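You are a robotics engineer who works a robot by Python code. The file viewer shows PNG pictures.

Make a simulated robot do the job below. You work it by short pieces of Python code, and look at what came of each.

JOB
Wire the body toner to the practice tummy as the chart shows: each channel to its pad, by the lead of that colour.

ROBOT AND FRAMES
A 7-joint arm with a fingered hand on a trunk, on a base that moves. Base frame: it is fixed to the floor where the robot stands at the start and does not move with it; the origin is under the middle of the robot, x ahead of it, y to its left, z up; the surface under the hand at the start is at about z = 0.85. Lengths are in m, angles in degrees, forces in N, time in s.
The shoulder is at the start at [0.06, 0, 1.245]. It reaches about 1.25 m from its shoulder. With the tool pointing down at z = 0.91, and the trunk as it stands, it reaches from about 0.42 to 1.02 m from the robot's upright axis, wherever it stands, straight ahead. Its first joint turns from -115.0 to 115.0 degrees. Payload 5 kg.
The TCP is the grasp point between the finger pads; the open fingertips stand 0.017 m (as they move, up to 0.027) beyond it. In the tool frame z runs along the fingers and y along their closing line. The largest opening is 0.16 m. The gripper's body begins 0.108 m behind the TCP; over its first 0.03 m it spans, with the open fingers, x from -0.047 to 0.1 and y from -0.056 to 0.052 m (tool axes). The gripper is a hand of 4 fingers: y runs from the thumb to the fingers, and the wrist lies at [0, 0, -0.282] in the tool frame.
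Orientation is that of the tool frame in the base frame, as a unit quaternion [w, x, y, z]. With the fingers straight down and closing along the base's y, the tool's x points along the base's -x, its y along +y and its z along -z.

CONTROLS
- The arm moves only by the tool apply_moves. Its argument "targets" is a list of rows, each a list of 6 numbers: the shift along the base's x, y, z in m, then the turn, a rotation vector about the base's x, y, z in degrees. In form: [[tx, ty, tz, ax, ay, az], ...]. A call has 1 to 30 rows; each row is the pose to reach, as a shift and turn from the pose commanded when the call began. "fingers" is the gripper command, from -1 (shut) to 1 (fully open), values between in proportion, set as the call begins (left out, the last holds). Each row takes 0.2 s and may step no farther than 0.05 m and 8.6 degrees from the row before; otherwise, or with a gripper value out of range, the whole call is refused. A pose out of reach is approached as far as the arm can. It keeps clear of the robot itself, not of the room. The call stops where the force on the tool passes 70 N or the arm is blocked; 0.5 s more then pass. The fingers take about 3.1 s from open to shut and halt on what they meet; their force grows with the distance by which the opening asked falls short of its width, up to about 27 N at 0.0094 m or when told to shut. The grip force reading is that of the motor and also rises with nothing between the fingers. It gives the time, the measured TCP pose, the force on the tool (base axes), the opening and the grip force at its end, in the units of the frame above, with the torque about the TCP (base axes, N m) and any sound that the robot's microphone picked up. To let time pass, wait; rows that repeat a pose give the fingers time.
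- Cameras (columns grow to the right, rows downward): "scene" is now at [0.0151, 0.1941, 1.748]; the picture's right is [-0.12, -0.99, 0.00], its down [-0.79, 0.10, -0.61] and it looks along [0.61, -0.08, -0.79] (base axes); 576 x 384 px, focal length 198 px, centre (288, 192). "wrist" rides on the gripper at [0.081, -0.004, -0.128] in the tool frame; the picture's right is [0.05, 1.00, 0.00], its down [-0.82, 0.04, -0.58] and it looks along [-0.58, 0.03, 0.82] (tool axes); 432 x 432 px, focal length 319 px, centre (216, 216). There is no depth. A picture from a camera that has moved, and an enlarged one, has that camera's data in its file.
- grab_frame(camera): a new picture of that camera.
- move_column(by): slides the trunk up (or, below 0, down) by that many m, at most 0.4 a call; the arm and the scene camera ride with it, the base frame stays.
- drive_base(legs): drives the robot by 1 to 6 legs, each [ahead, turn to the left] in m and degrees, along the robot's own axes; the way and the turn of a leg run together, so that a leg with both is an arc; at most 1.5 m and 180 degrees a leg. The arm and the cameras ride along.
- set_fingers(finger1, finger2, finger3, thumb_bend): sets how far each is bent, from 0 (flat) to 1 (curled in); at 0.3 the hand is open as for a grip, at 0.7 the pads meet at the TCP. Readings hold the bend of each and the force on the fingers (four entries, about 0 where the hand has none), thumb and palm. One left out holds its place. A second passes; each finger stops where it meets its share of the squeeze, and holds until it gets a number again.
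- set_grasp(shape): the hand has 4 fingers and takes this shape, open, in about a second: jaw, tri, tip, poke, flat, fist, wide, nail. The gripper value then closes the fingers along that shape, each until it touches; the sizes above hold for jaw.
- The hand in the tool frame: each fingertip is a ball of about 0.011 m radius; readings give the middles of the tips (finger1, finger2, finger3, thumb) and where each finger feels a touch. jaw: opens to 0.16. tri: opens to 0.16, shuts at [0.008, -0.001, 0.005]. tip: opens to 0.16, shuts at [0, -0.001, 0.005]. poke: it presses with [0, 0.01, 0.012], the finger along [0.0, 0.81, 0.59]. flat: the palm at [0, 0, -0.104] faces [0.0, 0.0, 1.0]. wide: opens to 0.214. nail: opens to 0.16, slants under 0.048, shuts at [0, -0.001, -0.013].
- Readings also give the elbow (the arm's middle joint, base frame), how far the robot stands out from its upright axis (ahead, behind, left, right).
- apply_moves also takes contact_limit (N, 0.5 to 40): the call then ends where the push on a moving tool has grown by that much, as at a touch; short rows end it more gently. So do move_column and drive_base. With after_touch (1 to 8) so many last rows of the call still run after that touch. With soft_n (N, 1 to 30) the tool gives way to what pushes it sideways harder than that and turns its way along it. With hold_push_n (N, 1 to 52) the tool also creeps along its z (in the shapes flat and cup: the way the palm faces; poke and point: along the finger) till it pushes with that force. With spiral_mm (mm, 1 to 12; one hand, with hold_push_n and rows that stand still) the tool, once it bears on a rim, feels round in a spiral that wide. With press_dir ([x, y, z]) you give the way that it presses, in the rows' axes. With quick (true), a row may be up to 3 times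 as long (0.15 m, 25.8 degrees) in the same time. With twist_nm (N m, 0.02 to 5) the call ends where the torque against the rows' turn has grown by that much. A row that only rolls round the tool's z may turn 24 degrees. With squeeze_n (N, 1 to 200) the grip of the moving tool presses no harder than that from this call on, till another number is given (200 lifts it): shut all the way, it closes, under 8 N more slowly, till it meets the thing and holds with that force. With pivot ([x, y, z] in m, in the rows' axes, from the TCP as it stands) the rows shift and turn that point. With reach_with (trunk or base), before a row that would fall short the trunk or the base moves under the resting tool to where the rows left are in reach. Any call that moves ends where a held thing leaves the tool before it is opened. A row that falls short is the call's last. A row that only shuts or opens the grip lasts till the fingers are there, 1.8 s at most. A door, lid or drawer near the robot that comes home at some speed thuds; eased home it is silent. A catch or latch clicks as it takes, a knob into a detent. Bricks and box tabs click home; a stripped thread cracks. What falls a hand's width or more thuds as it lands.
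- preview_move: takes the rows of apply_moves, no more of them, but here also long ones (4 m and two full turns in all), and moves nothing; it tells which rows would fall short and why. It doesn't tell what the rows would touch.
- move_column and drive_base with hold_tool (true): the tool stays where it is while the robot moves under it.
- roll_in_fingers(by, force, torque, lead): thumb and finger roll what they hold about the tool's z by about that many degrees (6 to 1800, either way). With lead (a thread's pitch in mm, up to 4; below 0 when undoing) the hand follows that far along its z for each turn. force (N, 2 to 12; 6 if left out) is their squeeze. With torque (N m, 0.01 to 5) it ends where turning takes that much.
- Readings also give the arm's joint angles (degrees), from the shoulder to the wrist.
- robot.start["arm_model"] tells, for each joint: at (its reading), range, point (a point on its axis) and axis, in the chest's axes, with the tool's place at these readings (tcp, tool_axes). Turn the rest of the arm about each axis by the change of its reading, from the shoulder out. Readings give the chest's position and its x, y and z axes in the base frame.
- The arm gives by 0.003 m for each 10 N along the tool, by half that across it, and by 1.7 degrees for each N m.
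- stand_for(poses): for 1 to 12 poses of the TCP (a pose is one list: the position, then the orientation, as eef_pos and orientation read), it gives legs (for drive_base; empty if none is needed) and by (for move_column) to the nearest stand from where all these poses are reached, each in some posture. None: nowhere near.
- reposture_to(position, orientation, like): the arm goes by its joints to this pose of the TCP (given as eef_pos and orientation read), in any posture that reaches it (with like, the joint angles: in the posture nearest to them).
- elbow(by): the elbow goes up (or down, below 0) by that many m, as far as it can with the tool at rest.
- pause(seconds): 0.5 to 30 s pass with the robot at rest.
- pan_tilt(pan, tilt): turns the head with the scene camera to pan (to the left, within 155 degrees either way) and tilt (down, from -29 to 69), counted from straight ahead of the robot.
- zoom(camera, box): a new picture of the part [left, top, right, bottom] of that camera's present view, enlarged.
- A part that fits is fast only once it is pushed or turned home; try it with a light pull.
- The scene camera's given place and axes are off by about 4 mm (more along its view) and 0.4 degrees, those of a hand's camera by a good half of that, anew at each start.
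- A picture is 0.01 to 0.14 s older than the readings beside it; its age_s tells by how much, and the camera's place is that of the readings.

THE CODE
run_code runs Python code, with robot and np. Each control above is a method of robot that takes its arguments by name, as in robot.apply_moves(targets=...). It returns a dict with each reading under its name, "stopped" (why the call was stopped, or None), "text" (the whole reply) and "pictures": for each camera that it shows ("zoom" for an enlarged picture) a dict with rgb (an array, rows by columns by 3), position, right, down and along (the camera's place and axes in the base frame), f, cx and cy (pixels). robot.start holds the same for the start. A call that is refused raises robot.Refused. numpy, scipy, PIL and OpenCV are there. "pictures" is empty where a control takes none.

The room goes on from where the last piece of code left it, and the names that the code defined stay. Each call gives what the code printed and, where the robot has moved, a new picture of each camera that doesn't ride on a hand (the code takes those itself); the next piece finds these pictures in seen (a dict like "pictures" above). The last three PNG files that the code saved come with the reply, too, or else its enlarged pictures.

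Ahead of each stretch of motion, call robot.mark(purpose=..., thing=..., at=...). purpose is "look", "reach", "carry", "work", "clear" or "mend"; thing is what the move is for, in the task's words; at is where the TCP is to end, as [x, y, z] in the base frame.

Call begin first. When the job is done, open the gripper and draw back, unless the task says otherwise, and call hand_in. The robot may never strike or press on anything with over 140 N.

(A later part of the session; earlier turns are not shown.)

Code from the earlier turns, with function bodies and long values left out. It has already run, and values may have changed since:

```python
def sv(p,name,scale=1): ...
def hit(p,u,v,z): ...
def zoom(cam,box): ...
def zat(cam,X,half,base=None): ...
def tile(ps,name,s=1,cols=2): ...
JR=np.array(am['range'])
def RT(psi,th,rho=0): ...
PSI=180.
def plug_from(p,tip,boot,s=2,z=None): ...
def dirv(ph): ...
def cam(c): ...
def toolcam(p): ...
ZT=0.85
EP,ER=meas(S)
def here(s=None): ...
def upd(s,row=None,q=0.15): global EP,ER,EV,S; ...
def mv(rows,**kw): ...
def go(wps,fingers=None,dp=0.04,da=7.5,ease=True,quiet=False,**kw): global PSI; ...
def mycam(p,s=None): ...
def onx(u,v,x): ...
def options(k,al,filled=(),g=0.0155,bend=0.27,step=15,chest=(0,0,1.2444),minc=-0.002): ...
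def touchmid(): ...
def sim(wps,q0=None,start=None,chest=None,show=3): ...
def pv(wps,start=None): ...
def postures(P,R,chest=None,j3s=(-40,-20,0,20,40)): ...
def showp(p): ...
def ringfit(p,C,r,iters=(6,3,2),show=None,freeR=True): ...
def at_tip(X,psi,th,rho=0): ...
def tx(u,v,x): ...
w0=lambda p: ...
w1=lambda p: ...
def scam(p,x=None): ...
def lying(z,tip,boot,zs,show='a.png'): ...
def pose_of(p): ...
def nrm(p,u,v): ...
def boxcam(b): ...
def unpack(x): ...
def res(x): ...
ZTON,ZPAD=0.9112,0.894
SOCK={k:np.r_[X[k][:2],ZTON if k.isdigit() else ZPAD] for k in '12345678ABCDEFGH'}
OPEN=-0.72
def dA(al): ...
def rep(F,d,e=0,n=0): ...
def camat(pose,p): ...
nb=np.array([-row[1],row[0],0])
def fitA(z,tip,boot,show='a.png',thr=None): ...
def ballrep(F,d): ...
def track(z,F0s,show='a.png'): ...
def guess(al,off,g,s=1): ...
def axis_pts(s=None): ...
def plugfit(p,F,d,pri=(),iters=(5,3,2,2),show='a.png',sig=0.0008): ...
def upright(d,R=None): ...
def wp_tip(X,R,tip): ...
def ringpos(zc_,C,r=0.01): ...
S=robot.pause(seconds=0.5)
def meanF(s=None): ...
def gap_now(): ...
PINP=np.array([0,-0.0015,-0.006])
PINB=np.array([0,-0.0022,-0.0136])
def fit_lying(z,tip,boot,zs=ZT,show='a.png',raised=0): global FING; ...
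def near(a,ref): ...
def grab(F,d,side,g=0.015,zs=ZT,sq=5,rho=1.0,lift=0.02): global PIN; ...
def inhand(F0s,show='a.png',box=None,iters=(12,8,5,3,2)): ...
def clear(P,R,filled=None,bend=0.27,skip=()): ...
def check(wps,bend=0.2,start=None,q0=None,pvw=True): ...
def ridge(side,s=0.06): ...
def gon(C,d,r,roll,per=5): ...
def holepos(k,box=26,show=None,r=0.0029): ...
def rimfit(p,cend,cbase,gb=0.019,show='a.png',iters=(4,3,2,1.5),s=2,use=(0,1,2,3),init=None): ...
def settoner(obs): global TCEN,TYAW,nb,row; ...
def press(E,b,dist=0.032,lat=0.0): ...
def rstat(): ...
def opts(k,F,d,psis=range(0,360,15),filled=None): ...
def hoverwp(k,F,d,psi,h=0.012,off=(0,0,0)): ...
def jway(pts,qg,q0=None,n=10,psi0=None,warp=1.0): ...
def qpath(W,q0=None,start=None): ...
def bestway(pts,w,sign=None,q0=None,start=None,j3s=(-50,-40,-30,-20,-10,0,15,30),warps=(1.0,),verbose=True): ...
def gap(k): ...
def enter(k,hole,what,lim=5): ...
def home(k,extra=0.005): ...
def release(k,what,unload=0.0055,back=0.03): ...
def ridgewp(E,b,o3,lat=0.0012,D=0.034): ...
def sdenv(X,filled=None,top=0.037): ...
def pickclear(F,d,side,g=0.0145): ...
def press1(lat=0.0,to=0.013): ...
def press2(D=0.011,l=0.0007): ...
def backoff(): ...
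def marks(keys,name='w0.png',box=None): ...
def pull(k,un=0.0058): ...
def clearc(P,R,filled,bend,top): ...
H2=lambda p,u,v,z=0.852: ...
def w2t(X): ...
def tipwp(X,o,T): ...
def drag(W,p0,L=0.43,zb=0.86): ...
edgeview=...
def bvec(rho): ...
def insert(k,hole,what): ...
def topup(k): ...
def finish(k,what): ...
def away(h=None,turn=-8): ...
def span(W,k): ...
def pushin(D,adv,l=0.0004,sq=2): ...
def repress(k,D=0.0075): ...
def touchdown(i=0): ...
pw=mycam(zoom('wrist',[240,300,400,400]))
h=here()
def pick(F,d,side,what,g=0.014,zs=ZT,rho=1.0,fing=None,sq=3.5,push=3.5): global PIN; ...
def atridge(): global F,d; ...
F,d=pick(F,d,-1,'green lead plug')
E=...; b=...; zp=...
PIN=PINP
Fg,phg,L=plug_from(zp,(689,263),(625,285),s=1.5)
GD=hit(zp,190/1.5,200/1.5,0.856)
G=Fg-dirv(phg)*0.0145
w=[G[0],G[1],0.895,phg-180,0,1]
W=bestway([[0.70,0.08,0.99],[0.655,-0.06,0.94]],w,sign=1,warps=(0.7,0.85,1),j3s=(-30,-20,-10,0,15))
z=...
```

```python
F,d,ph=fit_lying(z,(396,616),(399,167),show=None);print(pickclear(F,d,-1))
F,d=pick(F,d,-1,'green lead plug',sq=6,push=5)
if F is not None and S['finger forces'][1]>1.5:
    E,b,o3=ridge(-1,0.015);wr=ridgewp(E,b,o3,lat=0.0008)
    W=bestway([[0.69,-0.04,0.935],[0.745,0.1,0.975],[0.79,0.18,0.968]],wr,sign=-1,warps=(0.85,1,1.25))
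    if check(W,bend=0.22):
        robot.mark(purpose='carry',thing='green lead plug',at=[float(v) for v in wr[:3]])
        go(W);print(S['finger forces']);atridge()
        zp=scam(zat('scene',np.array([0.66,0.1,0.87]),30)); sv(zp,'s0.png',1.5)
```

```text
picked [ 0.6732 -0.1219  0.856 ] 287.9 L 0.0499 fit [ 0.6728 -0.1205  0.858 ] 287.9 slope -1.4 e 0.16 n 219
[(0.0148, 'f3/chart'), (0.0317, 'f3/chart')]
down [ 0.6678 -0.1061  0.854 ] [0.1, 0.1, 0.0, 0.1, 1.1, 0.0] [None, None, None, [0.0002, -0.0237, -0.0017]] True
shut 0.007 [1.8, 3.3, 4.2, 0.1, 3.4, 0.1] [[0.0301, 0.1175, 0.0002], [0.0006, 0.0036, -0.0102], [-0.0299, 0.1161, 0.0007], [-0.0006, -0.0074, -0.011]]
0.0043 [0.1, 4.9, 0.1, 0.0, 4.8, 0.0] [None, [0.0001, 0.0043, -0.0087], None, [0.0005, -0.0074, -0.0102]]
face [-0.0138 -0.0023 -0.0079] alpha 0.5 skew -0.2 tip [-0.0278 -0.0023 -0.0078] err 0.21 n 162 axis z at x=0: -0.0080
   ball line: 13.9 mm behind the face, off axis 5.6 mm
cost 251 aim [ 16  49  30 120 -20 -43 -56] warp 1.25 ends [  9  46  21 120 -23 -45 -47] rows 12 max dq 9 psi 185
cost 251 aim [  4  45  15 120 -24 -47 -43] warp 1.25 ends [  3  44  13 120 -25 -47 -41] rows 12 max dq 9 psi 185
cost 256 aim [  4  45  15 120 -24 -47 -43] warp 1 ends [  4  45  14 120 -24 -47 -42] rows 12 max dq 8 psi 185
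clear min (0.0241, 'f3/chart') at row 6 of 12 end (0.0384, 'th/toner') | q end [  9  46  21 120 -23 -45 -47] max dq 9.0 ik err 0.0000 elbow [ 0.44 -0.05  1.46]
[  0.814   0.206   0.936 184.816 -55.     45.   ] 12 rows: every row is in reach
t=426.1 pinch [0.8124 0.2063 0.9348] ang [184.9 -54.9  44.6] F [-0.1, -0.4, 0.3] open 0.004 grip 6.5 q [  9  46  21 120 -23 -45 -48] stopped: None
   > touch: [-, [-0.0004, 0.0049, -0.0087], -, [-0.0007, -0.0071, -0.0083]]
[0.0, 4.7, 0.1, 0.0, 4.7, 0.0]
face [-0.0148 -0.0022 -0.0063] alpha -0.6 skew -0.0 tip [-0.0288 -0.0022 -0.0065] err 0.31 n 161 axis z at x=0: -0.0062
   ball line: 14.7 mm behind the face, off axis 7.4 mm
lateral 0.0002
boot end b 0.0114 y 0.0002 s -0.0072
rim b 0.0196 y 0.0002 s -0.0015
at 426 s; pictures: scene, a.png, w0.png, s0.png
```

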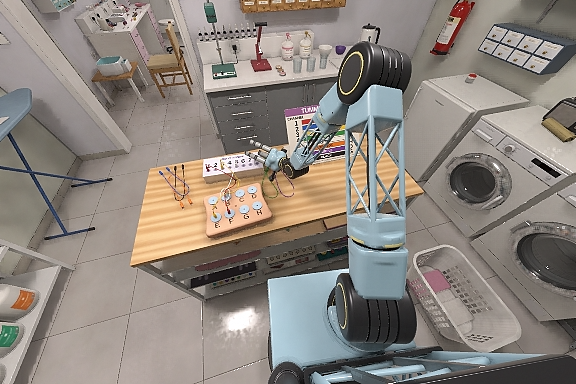

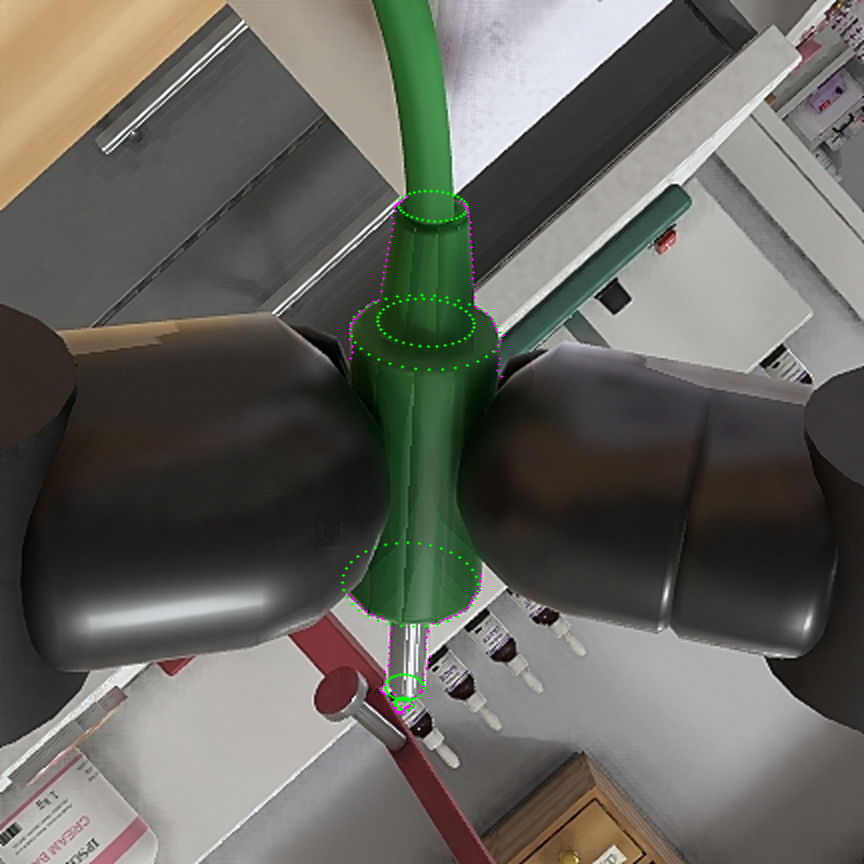

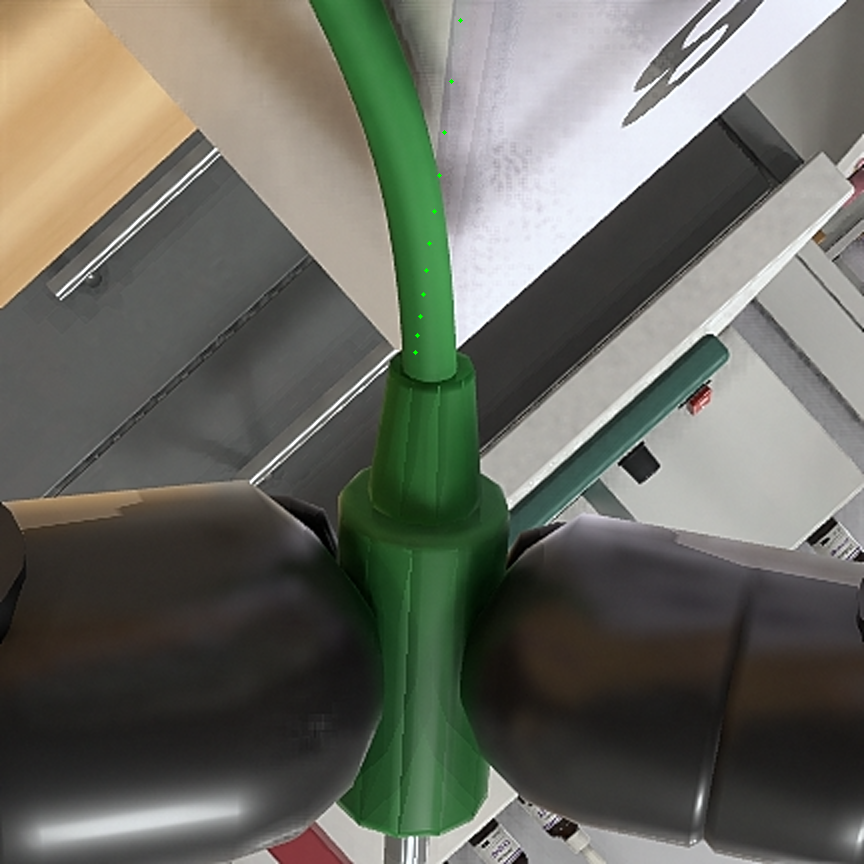

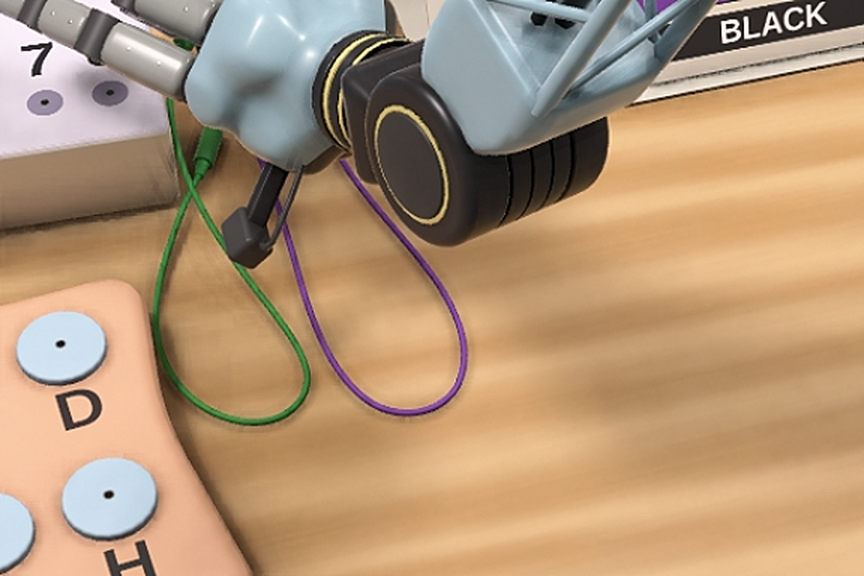

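```python
def arcpress(lat=0.0006,gt=0.0215,sq=4.5):
    Pv=touchmid();y=ER[:,1];sb=lambda X:np.array([(ER@(X-Pv))@nb,(ER@(X-Pv))@b])
    u=sb(Pv+d);u/=np.linalg.norm(u);A=np.arctan2(u[1],u[0]);n=np.array([u[1],-u[0]])
    L=[sb(F-d*0.036)+n*0.0027,sb(F-d*0.026)+n*0.006];h0=(EP+ER@Pv-E)@b
    rot=lambda v,a:np.array([v[0]*np.cos(a)+v[1]*np.sin(a),-v[0]*np.sin(a)+v[1]*np.cos(a)])
    adv=0;T=[];N=60
    for i in range(N+1):
        a=A*i/N;Q=[rot(v,a) for v in L];j=int(np.argmin([q_[1] for q_ in Q]));T.append((h0+Q[j][1],adv))
        adv-=rot(L[j],a+A/N)[0]-Q[j][0]
    T=np.array(T);gn=(rot(sb(F),A)-sb(PINB))[0];less=np.clip(gt-gn,-0.002,0.004);T[:,1]*=1-less/T[-1,1]
    s_=np.r_[0,np.cumsum(np.linalg.norm(np.diff(T,axis=0),axis=1))];m=int(np.ceil(s_[-1]/0.0032));ss=np.linspace(0,s_[-1],m+1)
    pts=[(T[0,0]*0.45,0),(T[0,0]*0.8,0)]+list(zip(np.interp(ss,s_,T[:,0]),np.interp(ss,s_,T[:,1])));pts+=[(pts[-1][0]+0.002,pts[-1][1])]*2
    B_=EP+ER@(F-d*0.028);l=lat-(B_-E)@y
    print('angle %.0f'%np.degrees(A),'g without slip %.1f'%(gn*1000),'descend %.1f..%.1f advance %.1f'%(T[0,0]*1000,T[-1,0]*1000,T[-1,1]*1000),'side %.1f'%(l*1000))
    mv([list(-b*t+nb*a+y*l) for t,a in pts],fingers=-1,squeeze_n=sq);upd(S);rstat()
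robot.mark(purpose='work',thing='green lead plug',at=[float(v) for v in E+b*0.006])
arcpress(lat=0.0009)
zz=zoom('wrist',[176,166,256,246]); sv(zz,'w0.png',2)
```

```text
angle 55 g without slip 18.7 descend 9.8..22.3 advance 11.3 side 0.7
force b 10.0 y -0.3 lateral 0.0005 from E 0.0142 [None, [0.0019, 0.0042, -0.0059], None, [0.0026, -0.007, -0.0077]] 0.0054 [0.1, 6.8, 0.0, 0.0, 7.8, 0.1]
at 429 s; pictures: scene, w0.png
```

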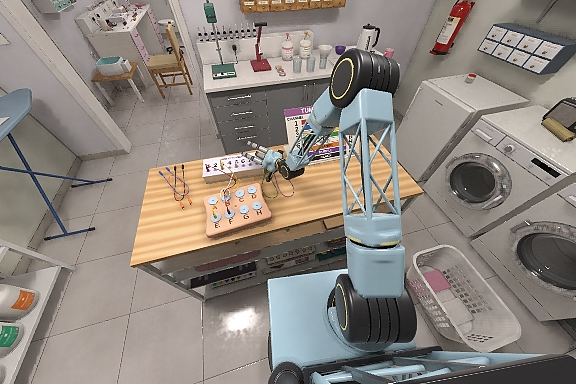

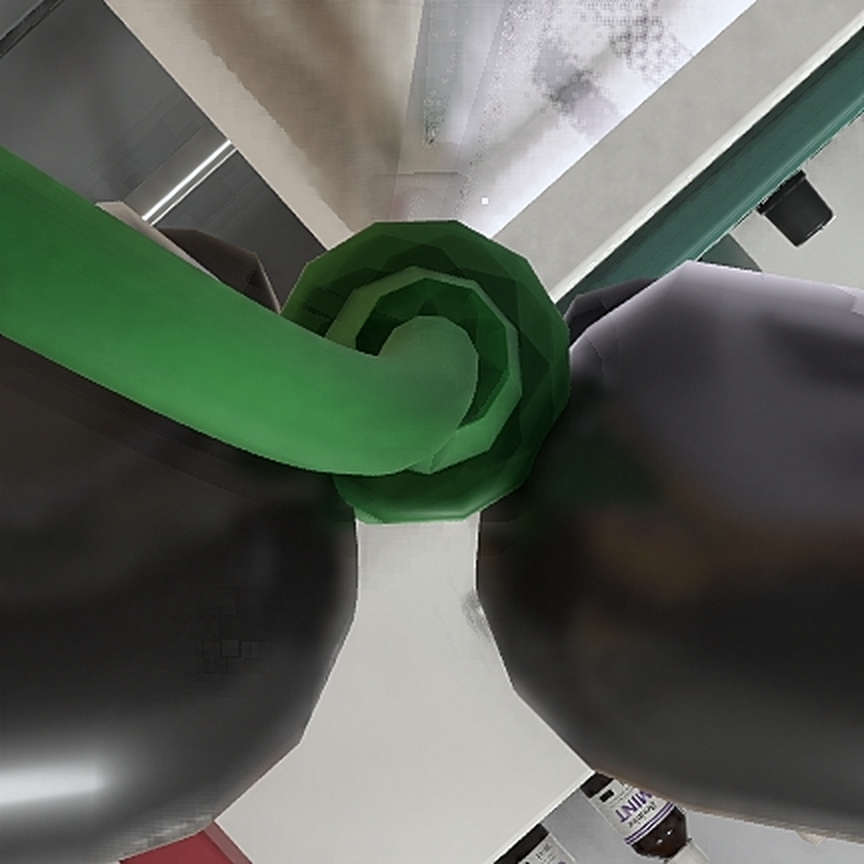

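```python
F,d=rimfit(toolcam(zz),(431,354),(423,368),gb=0.021,iters=(3,2,1.5,1.5),show=None)
g_=(F-PINB)@d;adv=np.clip((g_-0.0215)*1.5,-0.004,0.005);print(adv)
pushin(0.0065,adv,l=0.0005,sq=1.8)
if (here()[:3]-E)@b<0.0088: backoff()
zz=zoom('wrist',[176,166,256,246]); sv(zz,'w0.png',2)
```

```text
score 58 radii [0.0028 0.0039 0.006  0.006 ]
face [-0.0069 -0.0023  0.0084] alpha 54.7 skew -0.9 tip [-0.0149 -0.0025  0.0198] err 0.00 n 0 axis z at x=0: -0.0013
   ball line: 21.9 mm behind the face, off axis 7.1 mm
   world dir [ 0.9974  0.0715 -0.0093]
0.0006118352841800716
force b 8.1 y -2.8 lateral -0.0000 from E 0.0062 [None, [-0.0004, 0.0055, -0.0126], None, [0.0048, -0.0081, -0.0047]] 0.0071 [0.0, 3.4, 0.0, 0.1, 8.9, 0.1]
force b -0.4 y -0.8 lateral 0.0010 from E 0.0268 [None, [0.0004, 0.0051, -0.0122], None, [-0.0003, -0.0079, -0.0126]] 0.0049 [0.1, 19.1, 0.1, 0.1, 19.1, 0.0]
at 433 s; pictures: scene, w0.png
```

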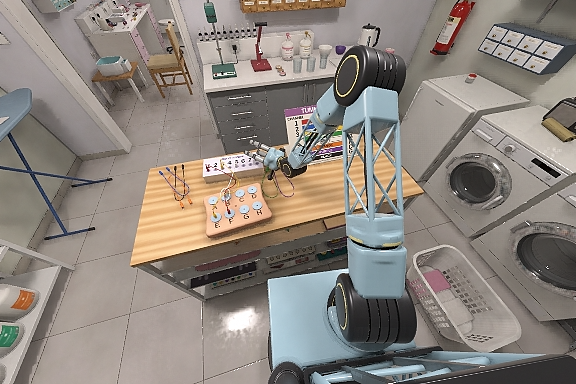

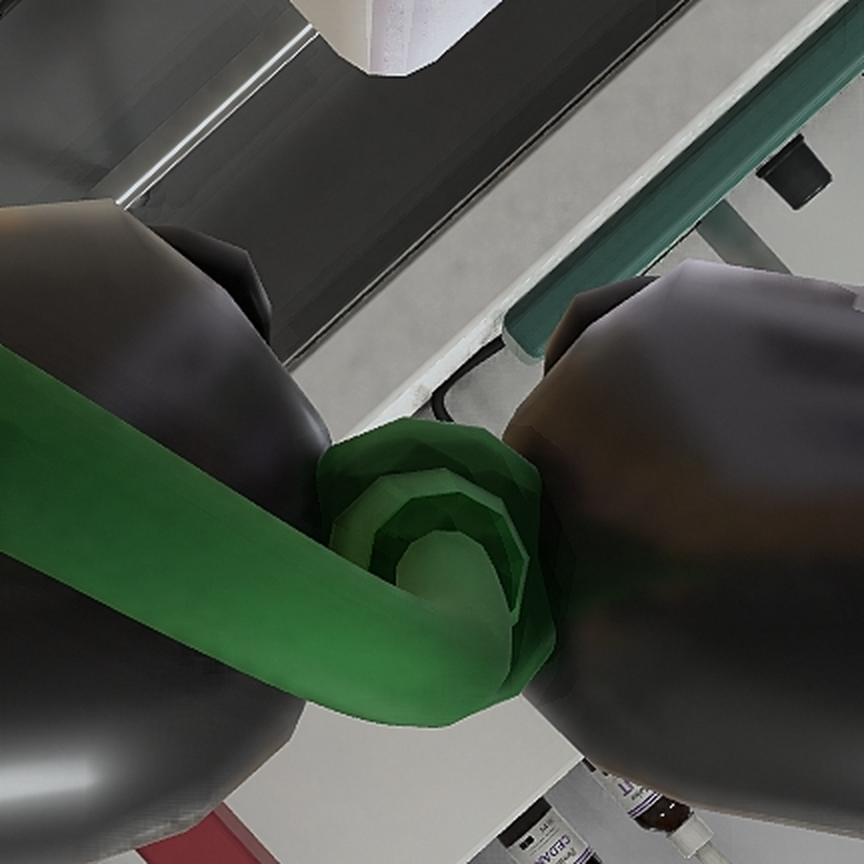

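```python
F,d=rimfit(toolcam(zz),(445,570),(430,572),gb=0.021,iters=(3,2,1.5,1.5))
opts('4',F,d)
w=hoverwp('4',F,d,283,0.014);pre=[w[0]+0.018,w[1]+0.001,w[2]+0.02]+list(w[3:])
pts=[[0.77,0.17,1.02],[0.62,0.04,1.22],[0.535,-0.025,1.345],[0.58,0.08,1.28],[0.70,0.27,1.13],[0.79,0.385,1.04]]
W=bestway(pts,pre,sign=1,warps=(0.3,0.4,0.5,0.7),j3s=(-20,-10,0,15,30))+[w]
q=sim(W);print(check(W,bend=0.28));print(drag(W,[0.775,0.2],L=0.45)[-1])
```

```text
score 44 radii [0.0027 0.0039 0.006  0.006 ]
face [-0.0131 -0.0025  0.0031] alpha 53.5 skew -2.4 tip [-0.0215 -0.0031  0.0143] err 0.00 n 0 axis z at x=0: -0.0147
   ball line: 21.3 mm behind the face, off axis -0.7 mm
   world dir [ 0.9992  0.0373 -0.0118]
4 225:-1(f3/toner) 240:11(th/plug5) 255:16(th/plug5) 270:18(th/toner) 285:18(th/toner) 300:15(f2/plug5) 315:9(th/plug3) 330:0(th/plug3)
cost 1070 aim [ -26   66   30   50  -56   95 -140] warp 0.3 ends [ -21   70   47   50  -70  102 -137] rows 39 max dq 9 psi 283
cost 1095 aim [ -32   63   15   50  -44   91 -144] warp 0.5 ends [ -27   65   28   50  -54   95 -140] rows 35 max dq 19 psi 283
cost 1107 aim [ -38   63    0   50  -32   87 -148] warp 0.5 ends [ -32   63   15   50  -44   91 -144] rows 35 max dq 26 psi 283
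1 [  0.82   0.21   0.93 187.37 -53.96  38.11] [  6  45  18 117 -24 -40 -51] 0.0000 elbow [ 0.44 -0.03  1.47]
4 [  0.82   0.21   0.94 196.42 -48.08  19.77] [  3  40  15 115 -32 -23 -57] 0.0000 elbow [ 0.41 -0.01  1.5 ]
7 [  0.8    0.2    0.97 207.36 -38.48   3.94] [  9  37  24 111 -49  -2 -60] 0.0002 elbow [ 0.39 -0.03  1.52]
10 [  0.78   0.18   1.   220.37 -25.69  -9.89] [ 18  36  40 109 -55  22 -74] 0.0000 elbow [ 0.37 -0.07  1.53]
13 [  0.74   0.15   1.06 235.94  -9.24 -21.32] [ 19  30  45 110 -55  39 -88] 0.0000 elbow [ 0.33 -0.06  1.56]
16 [  0.68   0.09   1.14 249.16   8.3  -27.09] [  22   18   48  114  -52   51 -101] 0.0000 elbow [ 0.24 -0.04  1.61]
19 [  0.62   0.04   1.22 256.55  21.94 -31.41] [  27    4   49  119  -48   57 -112] 0.0000 elbow [ 0.13 -0.    1.64]
22 [  0.55  -0.01   1.32 261.64  34.82 -34.58] [  30  -10   47  121  -45   62 -123] 0.0000 elbow [0.02 0.06 1.64]
25 [  0.57   0.06   1.29 274.88  42.64 -23.75] [  26    0   56  117  -51   73 -126] 0.0000 elbow [0.1  0.02 1.64]
28 [  0.62   0.15   1.23 282.18  43.16 -13.07] [  14   22   59  108  -60   87 -123] 0.0000 elbow [ 0.27 -0.01  1.6 ]
31 [  0.67   0.23   1.16 286.03  42.56  -4.6 ] [   1   38   55   96  -64   95 -126] 0.0000 elbow [0.39 0.03 1.52]
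34 [  0.74   0.31   1.1  286.3   39.65  -1.88] [  -9   51   51   78  -67   99 -130] 0.0000 elbow [0.45 0.09 1.44]
37 [  0.79   0.39   1.03 284.07  36.91   0.82] [ -18   64   48   57  -70  102 -135] 0.0000 elbow [0.49 0.17 1.34]
39 [  0.78   0.4    0.96 283.    36.49   2.38] [ -20   69   47   55  -70  100 -133] 0.0000 elbow [0.5  0.19 1.29]
clear min (0.0168, 'f1/toner') at row 6 of 39 end (0.0236, 'f2/plug5') | q end [ -20   69   47   55  -70  100 -133] max dq 9.0 ik err 0.0002 elbow [0.5  0.19 1.29]
[  0.783   0.4     0.96  283.     36.49    2.383] 20 rows: every row is in reach
True
[0.5658 0.0341]
at 433 s; pictures: scene, a.png
```

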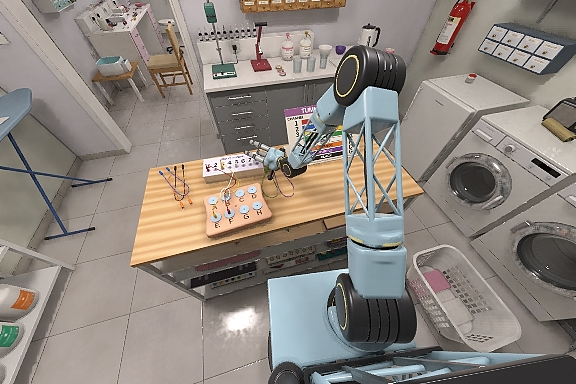

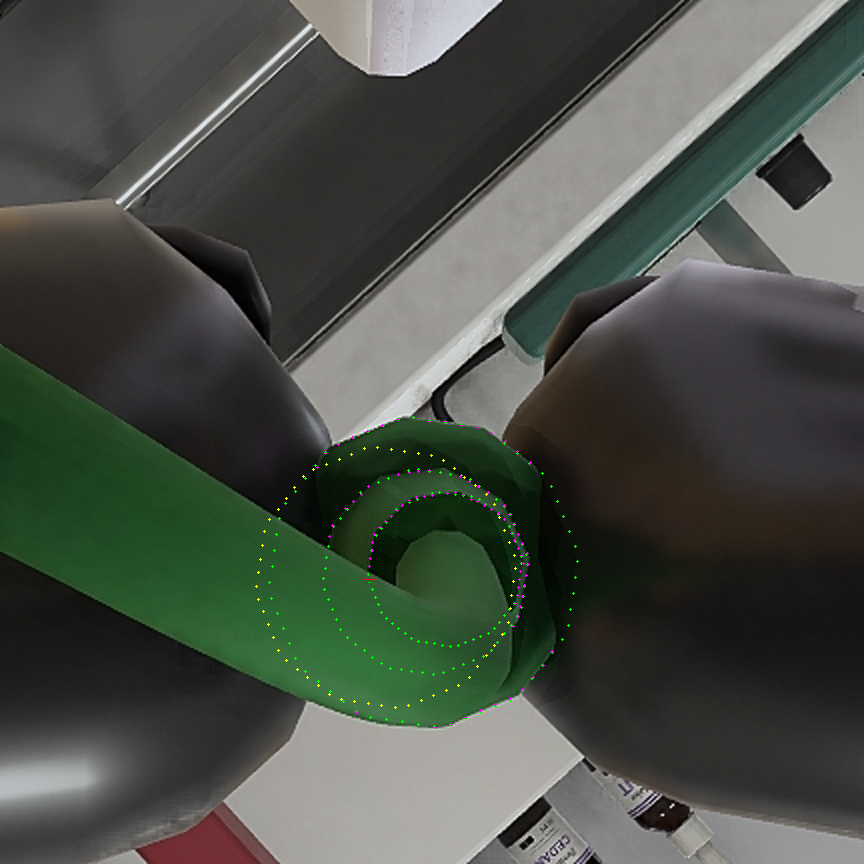

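```python
best=None
for ap in ([0.535,-0.025,1.345,235,-15,-15],[0.535,-0.025,1.345,240,-5,-15],[0.535,-0.025,1.345,230,-20,-25],[0.535,-0.025,1.345,245,0,-25]):
    R=RT(*ap[3:])
    for qg in postures(np.array(ap[:3])-R@PIN,R,j3s=(0,15,30,45)):
        if qg[5]<0 or not ((qg>JR[:,0]+2)&(qg<JR[:,1]-2)).all(): continue
        for wp_ in (0.7,0.85,1):
            W1=jway([here()[:3],[0.77,0.17,1.02],[0.62,0.04,1.22],ap[:3]],qg,n=6,warp=wp_)
            W=W1+[[0.60,0.11,1.26,262,8,-10],[0.71,0.28,1.12,277,25,-2],[0.79,0.385,1.04,283,35,2],pre,w]
            Q,er=qpath(W);c=np.abs(np.diff(Q,axis=0)).sum(0)@[2,2,2,2,1,1,0.7]+er*1e5+10*np.maximum(0,np.maximum(Q-JR[:,1]+5,JR[:,0]+5-Q)).max(0).sum()
            if best is None or c<best[0]: best=(c,W,ap,qg,wp_)
print(best[0],best[2:]);W=best[1]
q=sim(W);print(check(W,bend=0.28));print(drag(W,[0.775,0.2],L=0.45)[-1])
```

```text
1249.7691365136934 ([0.535, -0.025, 1.345, 245, 0, -25], array([  -3.7864,  -15.138 ,    0.    ,  116.5829,  -14.0299,   57.1152, -145.8136]), 1)
1 [  0.81   0.2    0.95 186.81 -54.58  37.87] [  6  42  18 120 -22 -40 -51] 0.0000 elbow [ 0.42 -0.03  1.49]
4 [  0.77   0.17   1.01 193.09 -51.77  17.4 ] [  2  29  12 124 -24 -26 -62] 0.0000 elbow [0.34 0.   1.56]
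7 [  0.73   0.13   1.08 200.02 -45.55  -2.22] [ -3  16   7 127 -28  -9 -72] 0.0000 elbow [0.24 0.01 1.61]
10 [  0.67   0.08   1.16 210.58 -33.88 -18.94] [ 23   4  33 128 -27  11 -92] 0.0000 elbow [ 0.14 -0.01  1.64]
13 [  0.61   0.03   1.24 226.05 -17.38 -27.25] [  30   -9   34  125   -5   31 -131] 0.0001 elbow [0.04 0.04 1.64]
16 [  0.55  -0.02   1.33 240.61  -3.37 -26.59] [  28  -17   25  119   -2   51 -152] 0.0000 elbow [-0.02  0.06  1.63]
19 [  0.56   0.04   1.31 255.5    4.77 -16.31] [  24   -8   31  112   -7   61 -155] 0.0000 elbow [0.04 0.03 1.64]
22 [  0.61   0.13   1.25 263.86   9.44  -8.86] [  17    8   40  105  -19   67 -143] 0.0000 elbow [ 0.17 -0.    1.63]
25 [  0.66   0.21   1.18 271.54  17.52  -4.84] [   4   24   41   96  -34   74 -134] 0.0000 elbow [0.3  0.01 1.58]
28 [  0.72   0.29   1.11 277.61  25.86  -1.63] [  -9   40   37   82  -45   84 -132] 0.0000 elbow [0.4  0.08 1.5 ]
31 [  0.78   0.37   1.06 282.62  33.68   1.56] [ -22   56   33   60  -53   94 -139] 0.0000 elbow [0.45 0.18 1.39]
34 [  0.78   0.4    0.96 283.    36.49   2.38] [ -26   65   31   55  -56   93 -136] 0.0000 elbow [0.47 0.22 1.32]
clear min (0.0236, 'f2/plug5') at row 34 of 34 end (0.0236, 'f2/plug5') | q end [ -26   65   31   55  -56   93 -136] max dq 16.0 ik err 0.0001 elbow [0.47 0.22 1.32]
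[  0.783   0.4     0.96  283.     36.49    2.383] 17 rows: every row is in reach
True
[0.567  0.0342]
at 433 s; pictures: scene
```

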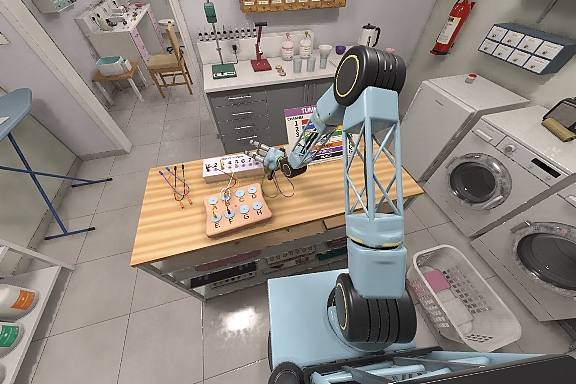

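```python
ap=[0.55,-0.035,1.34,245,2,-24];qg=best[3]
W1=jway([here()[:3],[0.77,0.17,1.02],[0.63,0.04,1.22],ap[:3]],qg,n=6)[:-1]+[ap]
if check(W1,bend=0.28):
    robot.mark(purpose='mend',thing='green lead, dropped plug drawn into the open',at=ap[:3])
    go(W1)
    zp=scam(zat('scene',np.array([0.62,0.08,0.87]),36)); sv(zp,'s0.png',1.5);sv(cam('wrist'),'w0.png',1.5)
```

```text
clear min (0.0432, 'th/chart') at row 3 of 17 end (0.3597, 'th/chart') | q end [  30  -14   26  115   -5   57 -155] max dq 15.0 ik err 0.0002 elbow [-0.    0.06  1.64]
[  0.55   -0.035   1.34  245.      2.    -24.   ] 17 rows: every row is in reach
t=436.8 pinch [ 0.5499 -0.036   1.3396] ang [245.3   2.2 -23.9] F [0.8, 0.2, -0.3] open 0.0048 grip 19.4 q [  13  -13   13  115  -11   57 -150] stopped: None
   > touch: [-, [0.0007, 0.0044, -0.0115], -, [0.0007, -0.0066, -0.0139]]
at 438 s; pictures: scene, s0.png, w0.png
```

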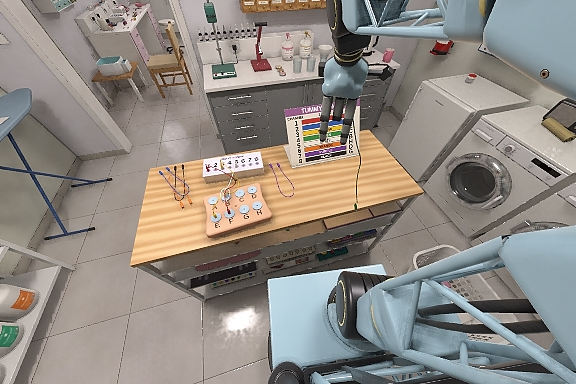

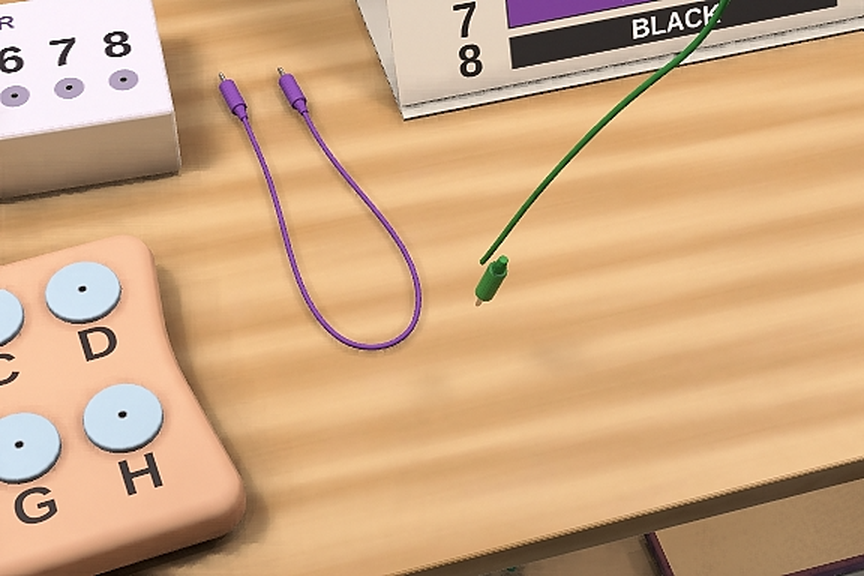

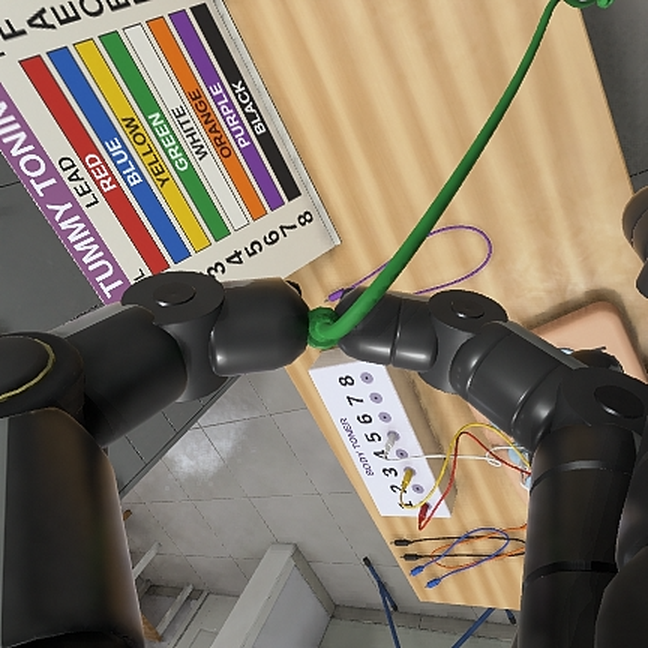

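```python
upd(robot.pause(seconds=2.0))
ims=[]
for i in range(4):
    ims.append(zoom('scene',[300,150,400,230]))
tile(ims,'s0.png');print(S['clock'])
```

```text
443.4
at 444 s; pictures: scene, s0.png
```

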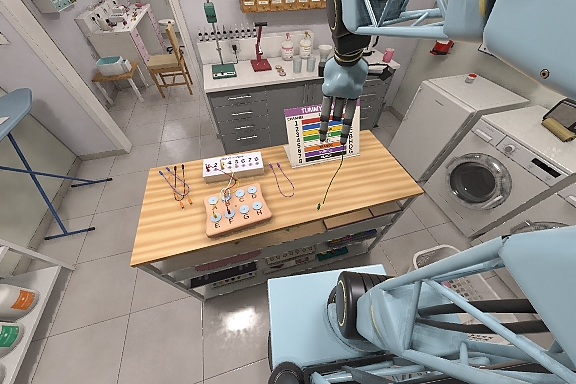

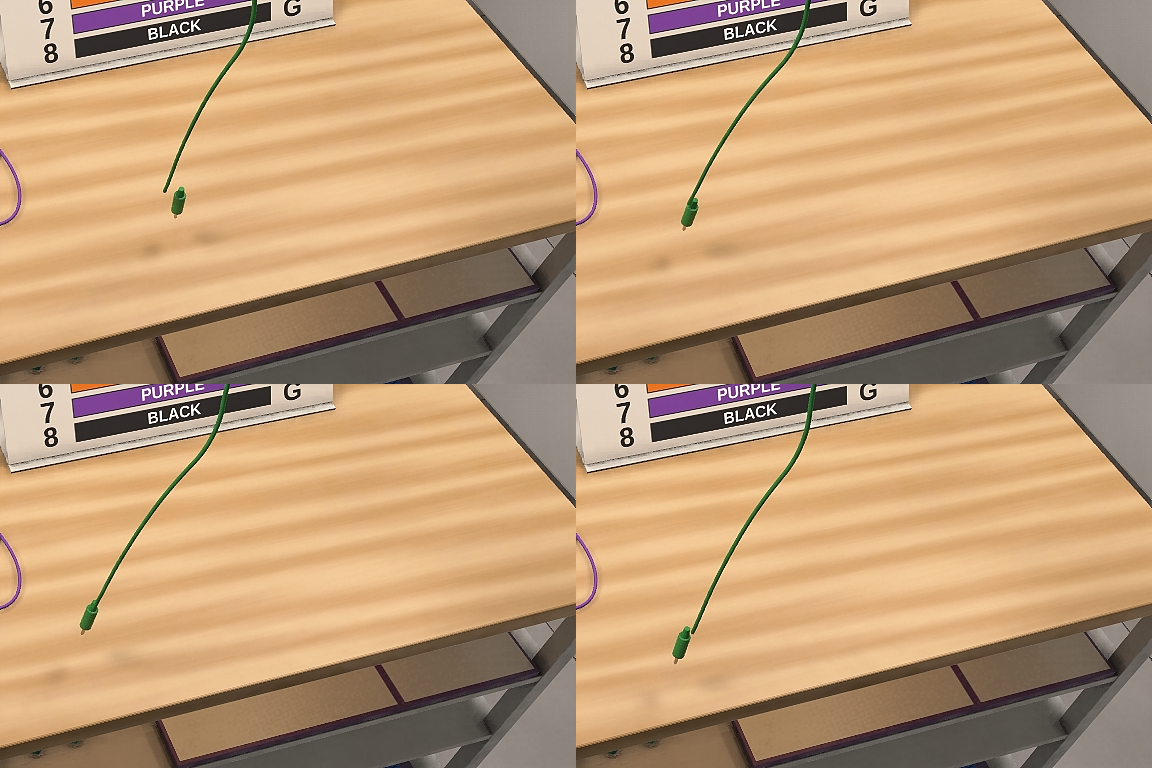

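```python
h=here()
Wl=[[0.55,-0.03,1.275]+list(h[3:])]
W=[[0.58,0.04,1.23,255,6,-15],[0.64,0.17,1.17,268,14,-7],[0.72,0.29,1.11,277,25,-2],[0.79,0.385,1.04,283,35,2],pre,w]
q=sim(Wl+W,show=5)
if check(Wl+W,bend=0.28):
    robot.mark(purpose='carry',thing='green lead plug to channel 4',at=[float(v) for v in w[:3]])
    go(Wl,dp=0.011,quiet=True,ease=False);sv(zoom('scene',[280,150,380,230]),'s0.png',1.5)
    go(W); print(S['finger forces'])
    zz=zoom('wrist',[176,166,256,246]);F,d=rimfit(toolcam(zz),None,None,gb=0.021,init=(F,d),iters=(6,4,3,2,1.5))
    p=marks('123456')
```

```text
1 [  0.55  -0.03   1.3  245.15   2.29 -23.89] [  14  -12   14  119  -12   53 -148] 0.0000 elbow [0.   0.02 1.64]
6 [  0.61   0.1    1.2  262.     9.7  -10.44] [   5    7   24  111  -19   59 -143] 0.0000 elbow [0.16 0.01 1.63]
11 [  0.7    0.26   1.13 274.89  21.98  -3.22] [ -12   32   26   89  -35   75 -135] 0.0000 elbow [0.35 0.08 1.55]
16 [  0.79   0.39   1.03 283.    35.5    2.13] [ -28   59   22   53  -47   93 -143] 0.0000 elbow [0.45 0.23 1.36]
18 [  0.78   0.4    0.96 283.    36.49   2.38] [ -30   63   21   55  -48   90 -139] 0.0000 elbow [0.45 0.24 1.33]
clear min (0.0236, 'f2/plug5') at row 18 of 18 end (0.0236, 'f2/plug5') | q end [ -30   63   21   55  -48   90 -139] max dq 8.0 ik err 0.0000 elbow [0.45 0.24 1.33]
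[  0.783   0.4     0.96  283.     36.49    2.383] 18 rows: every row is in reach
t=453.9 pinch [0.7829 0.4011 0.9612] ang [282.9  36.4   2.2] F [0.5, 0.2, 0.2] open 0.0048 grip 20.3 q [ -30   63   20   55  -47   89 -139] stopped: None
   > touch: [-, [-0.0001, 0.0036, -0.0135], -, [0.0002, -0.0067, -0.0138]]
[0.0, 19.1, 0.0, 0.0, 19.2, 0.0]
score 51 radii [0.0028 0.0039 0.006  0.006 ]
face [-0.0137 -0.0031  0.0039] alpha 53.4 skew -3.3 tip [-0.022  -0.0039  0.0151] err 0.00 n 0 axis z at x=0: -0.0145
   ball line: 22.3 mm behind the face, off axis -0.6 mm
   world dir [ 0.0179  0.0089 -0.9998]
at 454 s; pictures: scene, s0.png, a.png, w0.png
```

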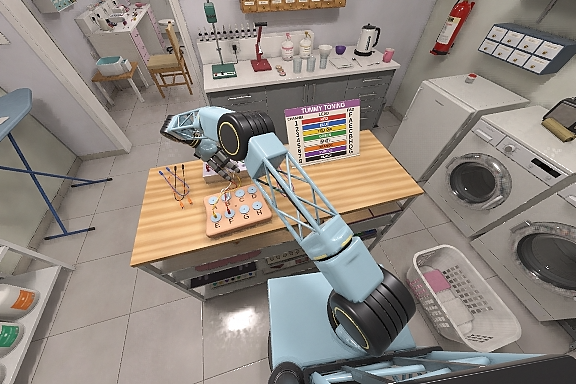

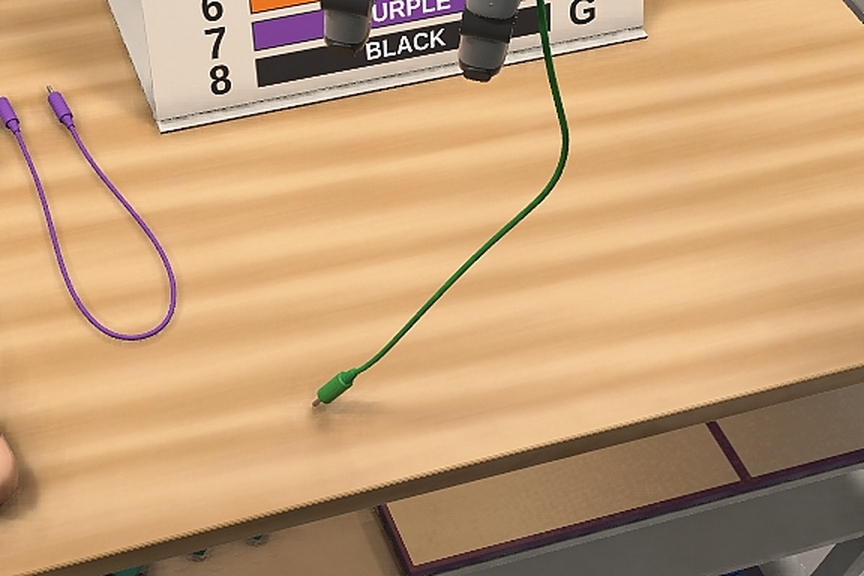

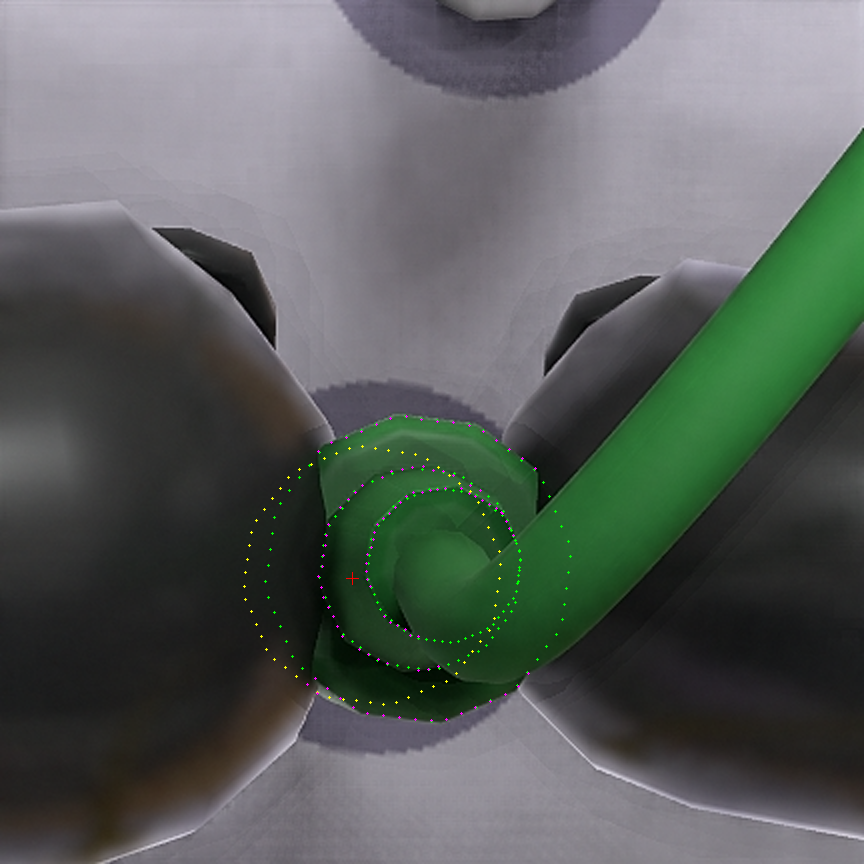

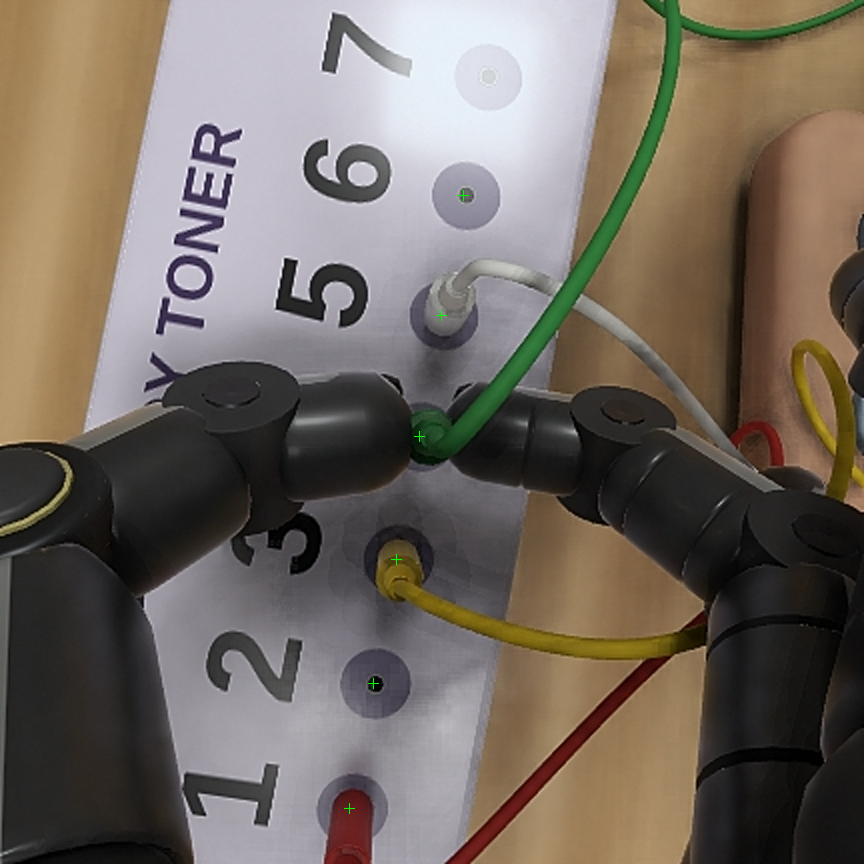

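```python
off=np.mean([hit(p,u/2,v/2,ZTON)-SOCK[k] for k,(u,v) in {'6':(466,195.3),'2':(376,684)}.items()],0);print(off)
hole=SOCK['4']+off
if insert('4',hole,'green plug into channel 4'):
    topup('4')
zz=zoom('wrist',[176,166,256,246]); F2,d2=rimfit(toolcam(zz),None,None,gb=0.022,init=(F,d),iters=(6,4,3,2,1.5)); print(EP+ER@F2)
zr=scam(zat('scene',np.array([0.64,0.12,0.86]),34)); sv(zr,'s1.png',2)
```

```text
[-0.0007 -0.0001  0.    ]
tip off [-0.3  0.   3.8]
stopped face above 6.0 mm side [ 0.1 -0.4] F [0.8, -0.2, 0.5] [0.0, 19.6, 0.1, 0.0, 19.9, 0.0] [None, [-0.0003, 0.0047, -0.0117], None, [-0.0007, -0.0077, -0.0131]] False
stopped face above -0.1 F [1.0, -1.8, 3.3] snap True
pressed [ 2.42 -1.61 14.18] face above -1.8 False [0.0, 26.3, 0.0, 0.0, 28.0, 0.0] [None, [-0.0001, 0.0048, -0.0135], None, [-0.0019, -0.0068, -0.011]] [0.27, 0.74, 0.27, 0.87]
score 45 radii [0.0028 0.0039 0.006  0.006 ]
face [-0.0131 -0.0029  0.0026] alpha 53.7 skew -3.1 tip [-0.0214 -0.0036  0.0139] err 0.00 n 0 axis z at x=0: -0.0153
   ball line: 21.0 mm behind the face, off axis -1.0 mm
   world dir [ 0.0046 -0.0031 -1.    ]
[0.7823 0.4005 0.9107]
at 460 s; pictures: scene, a.png, s1.png
```

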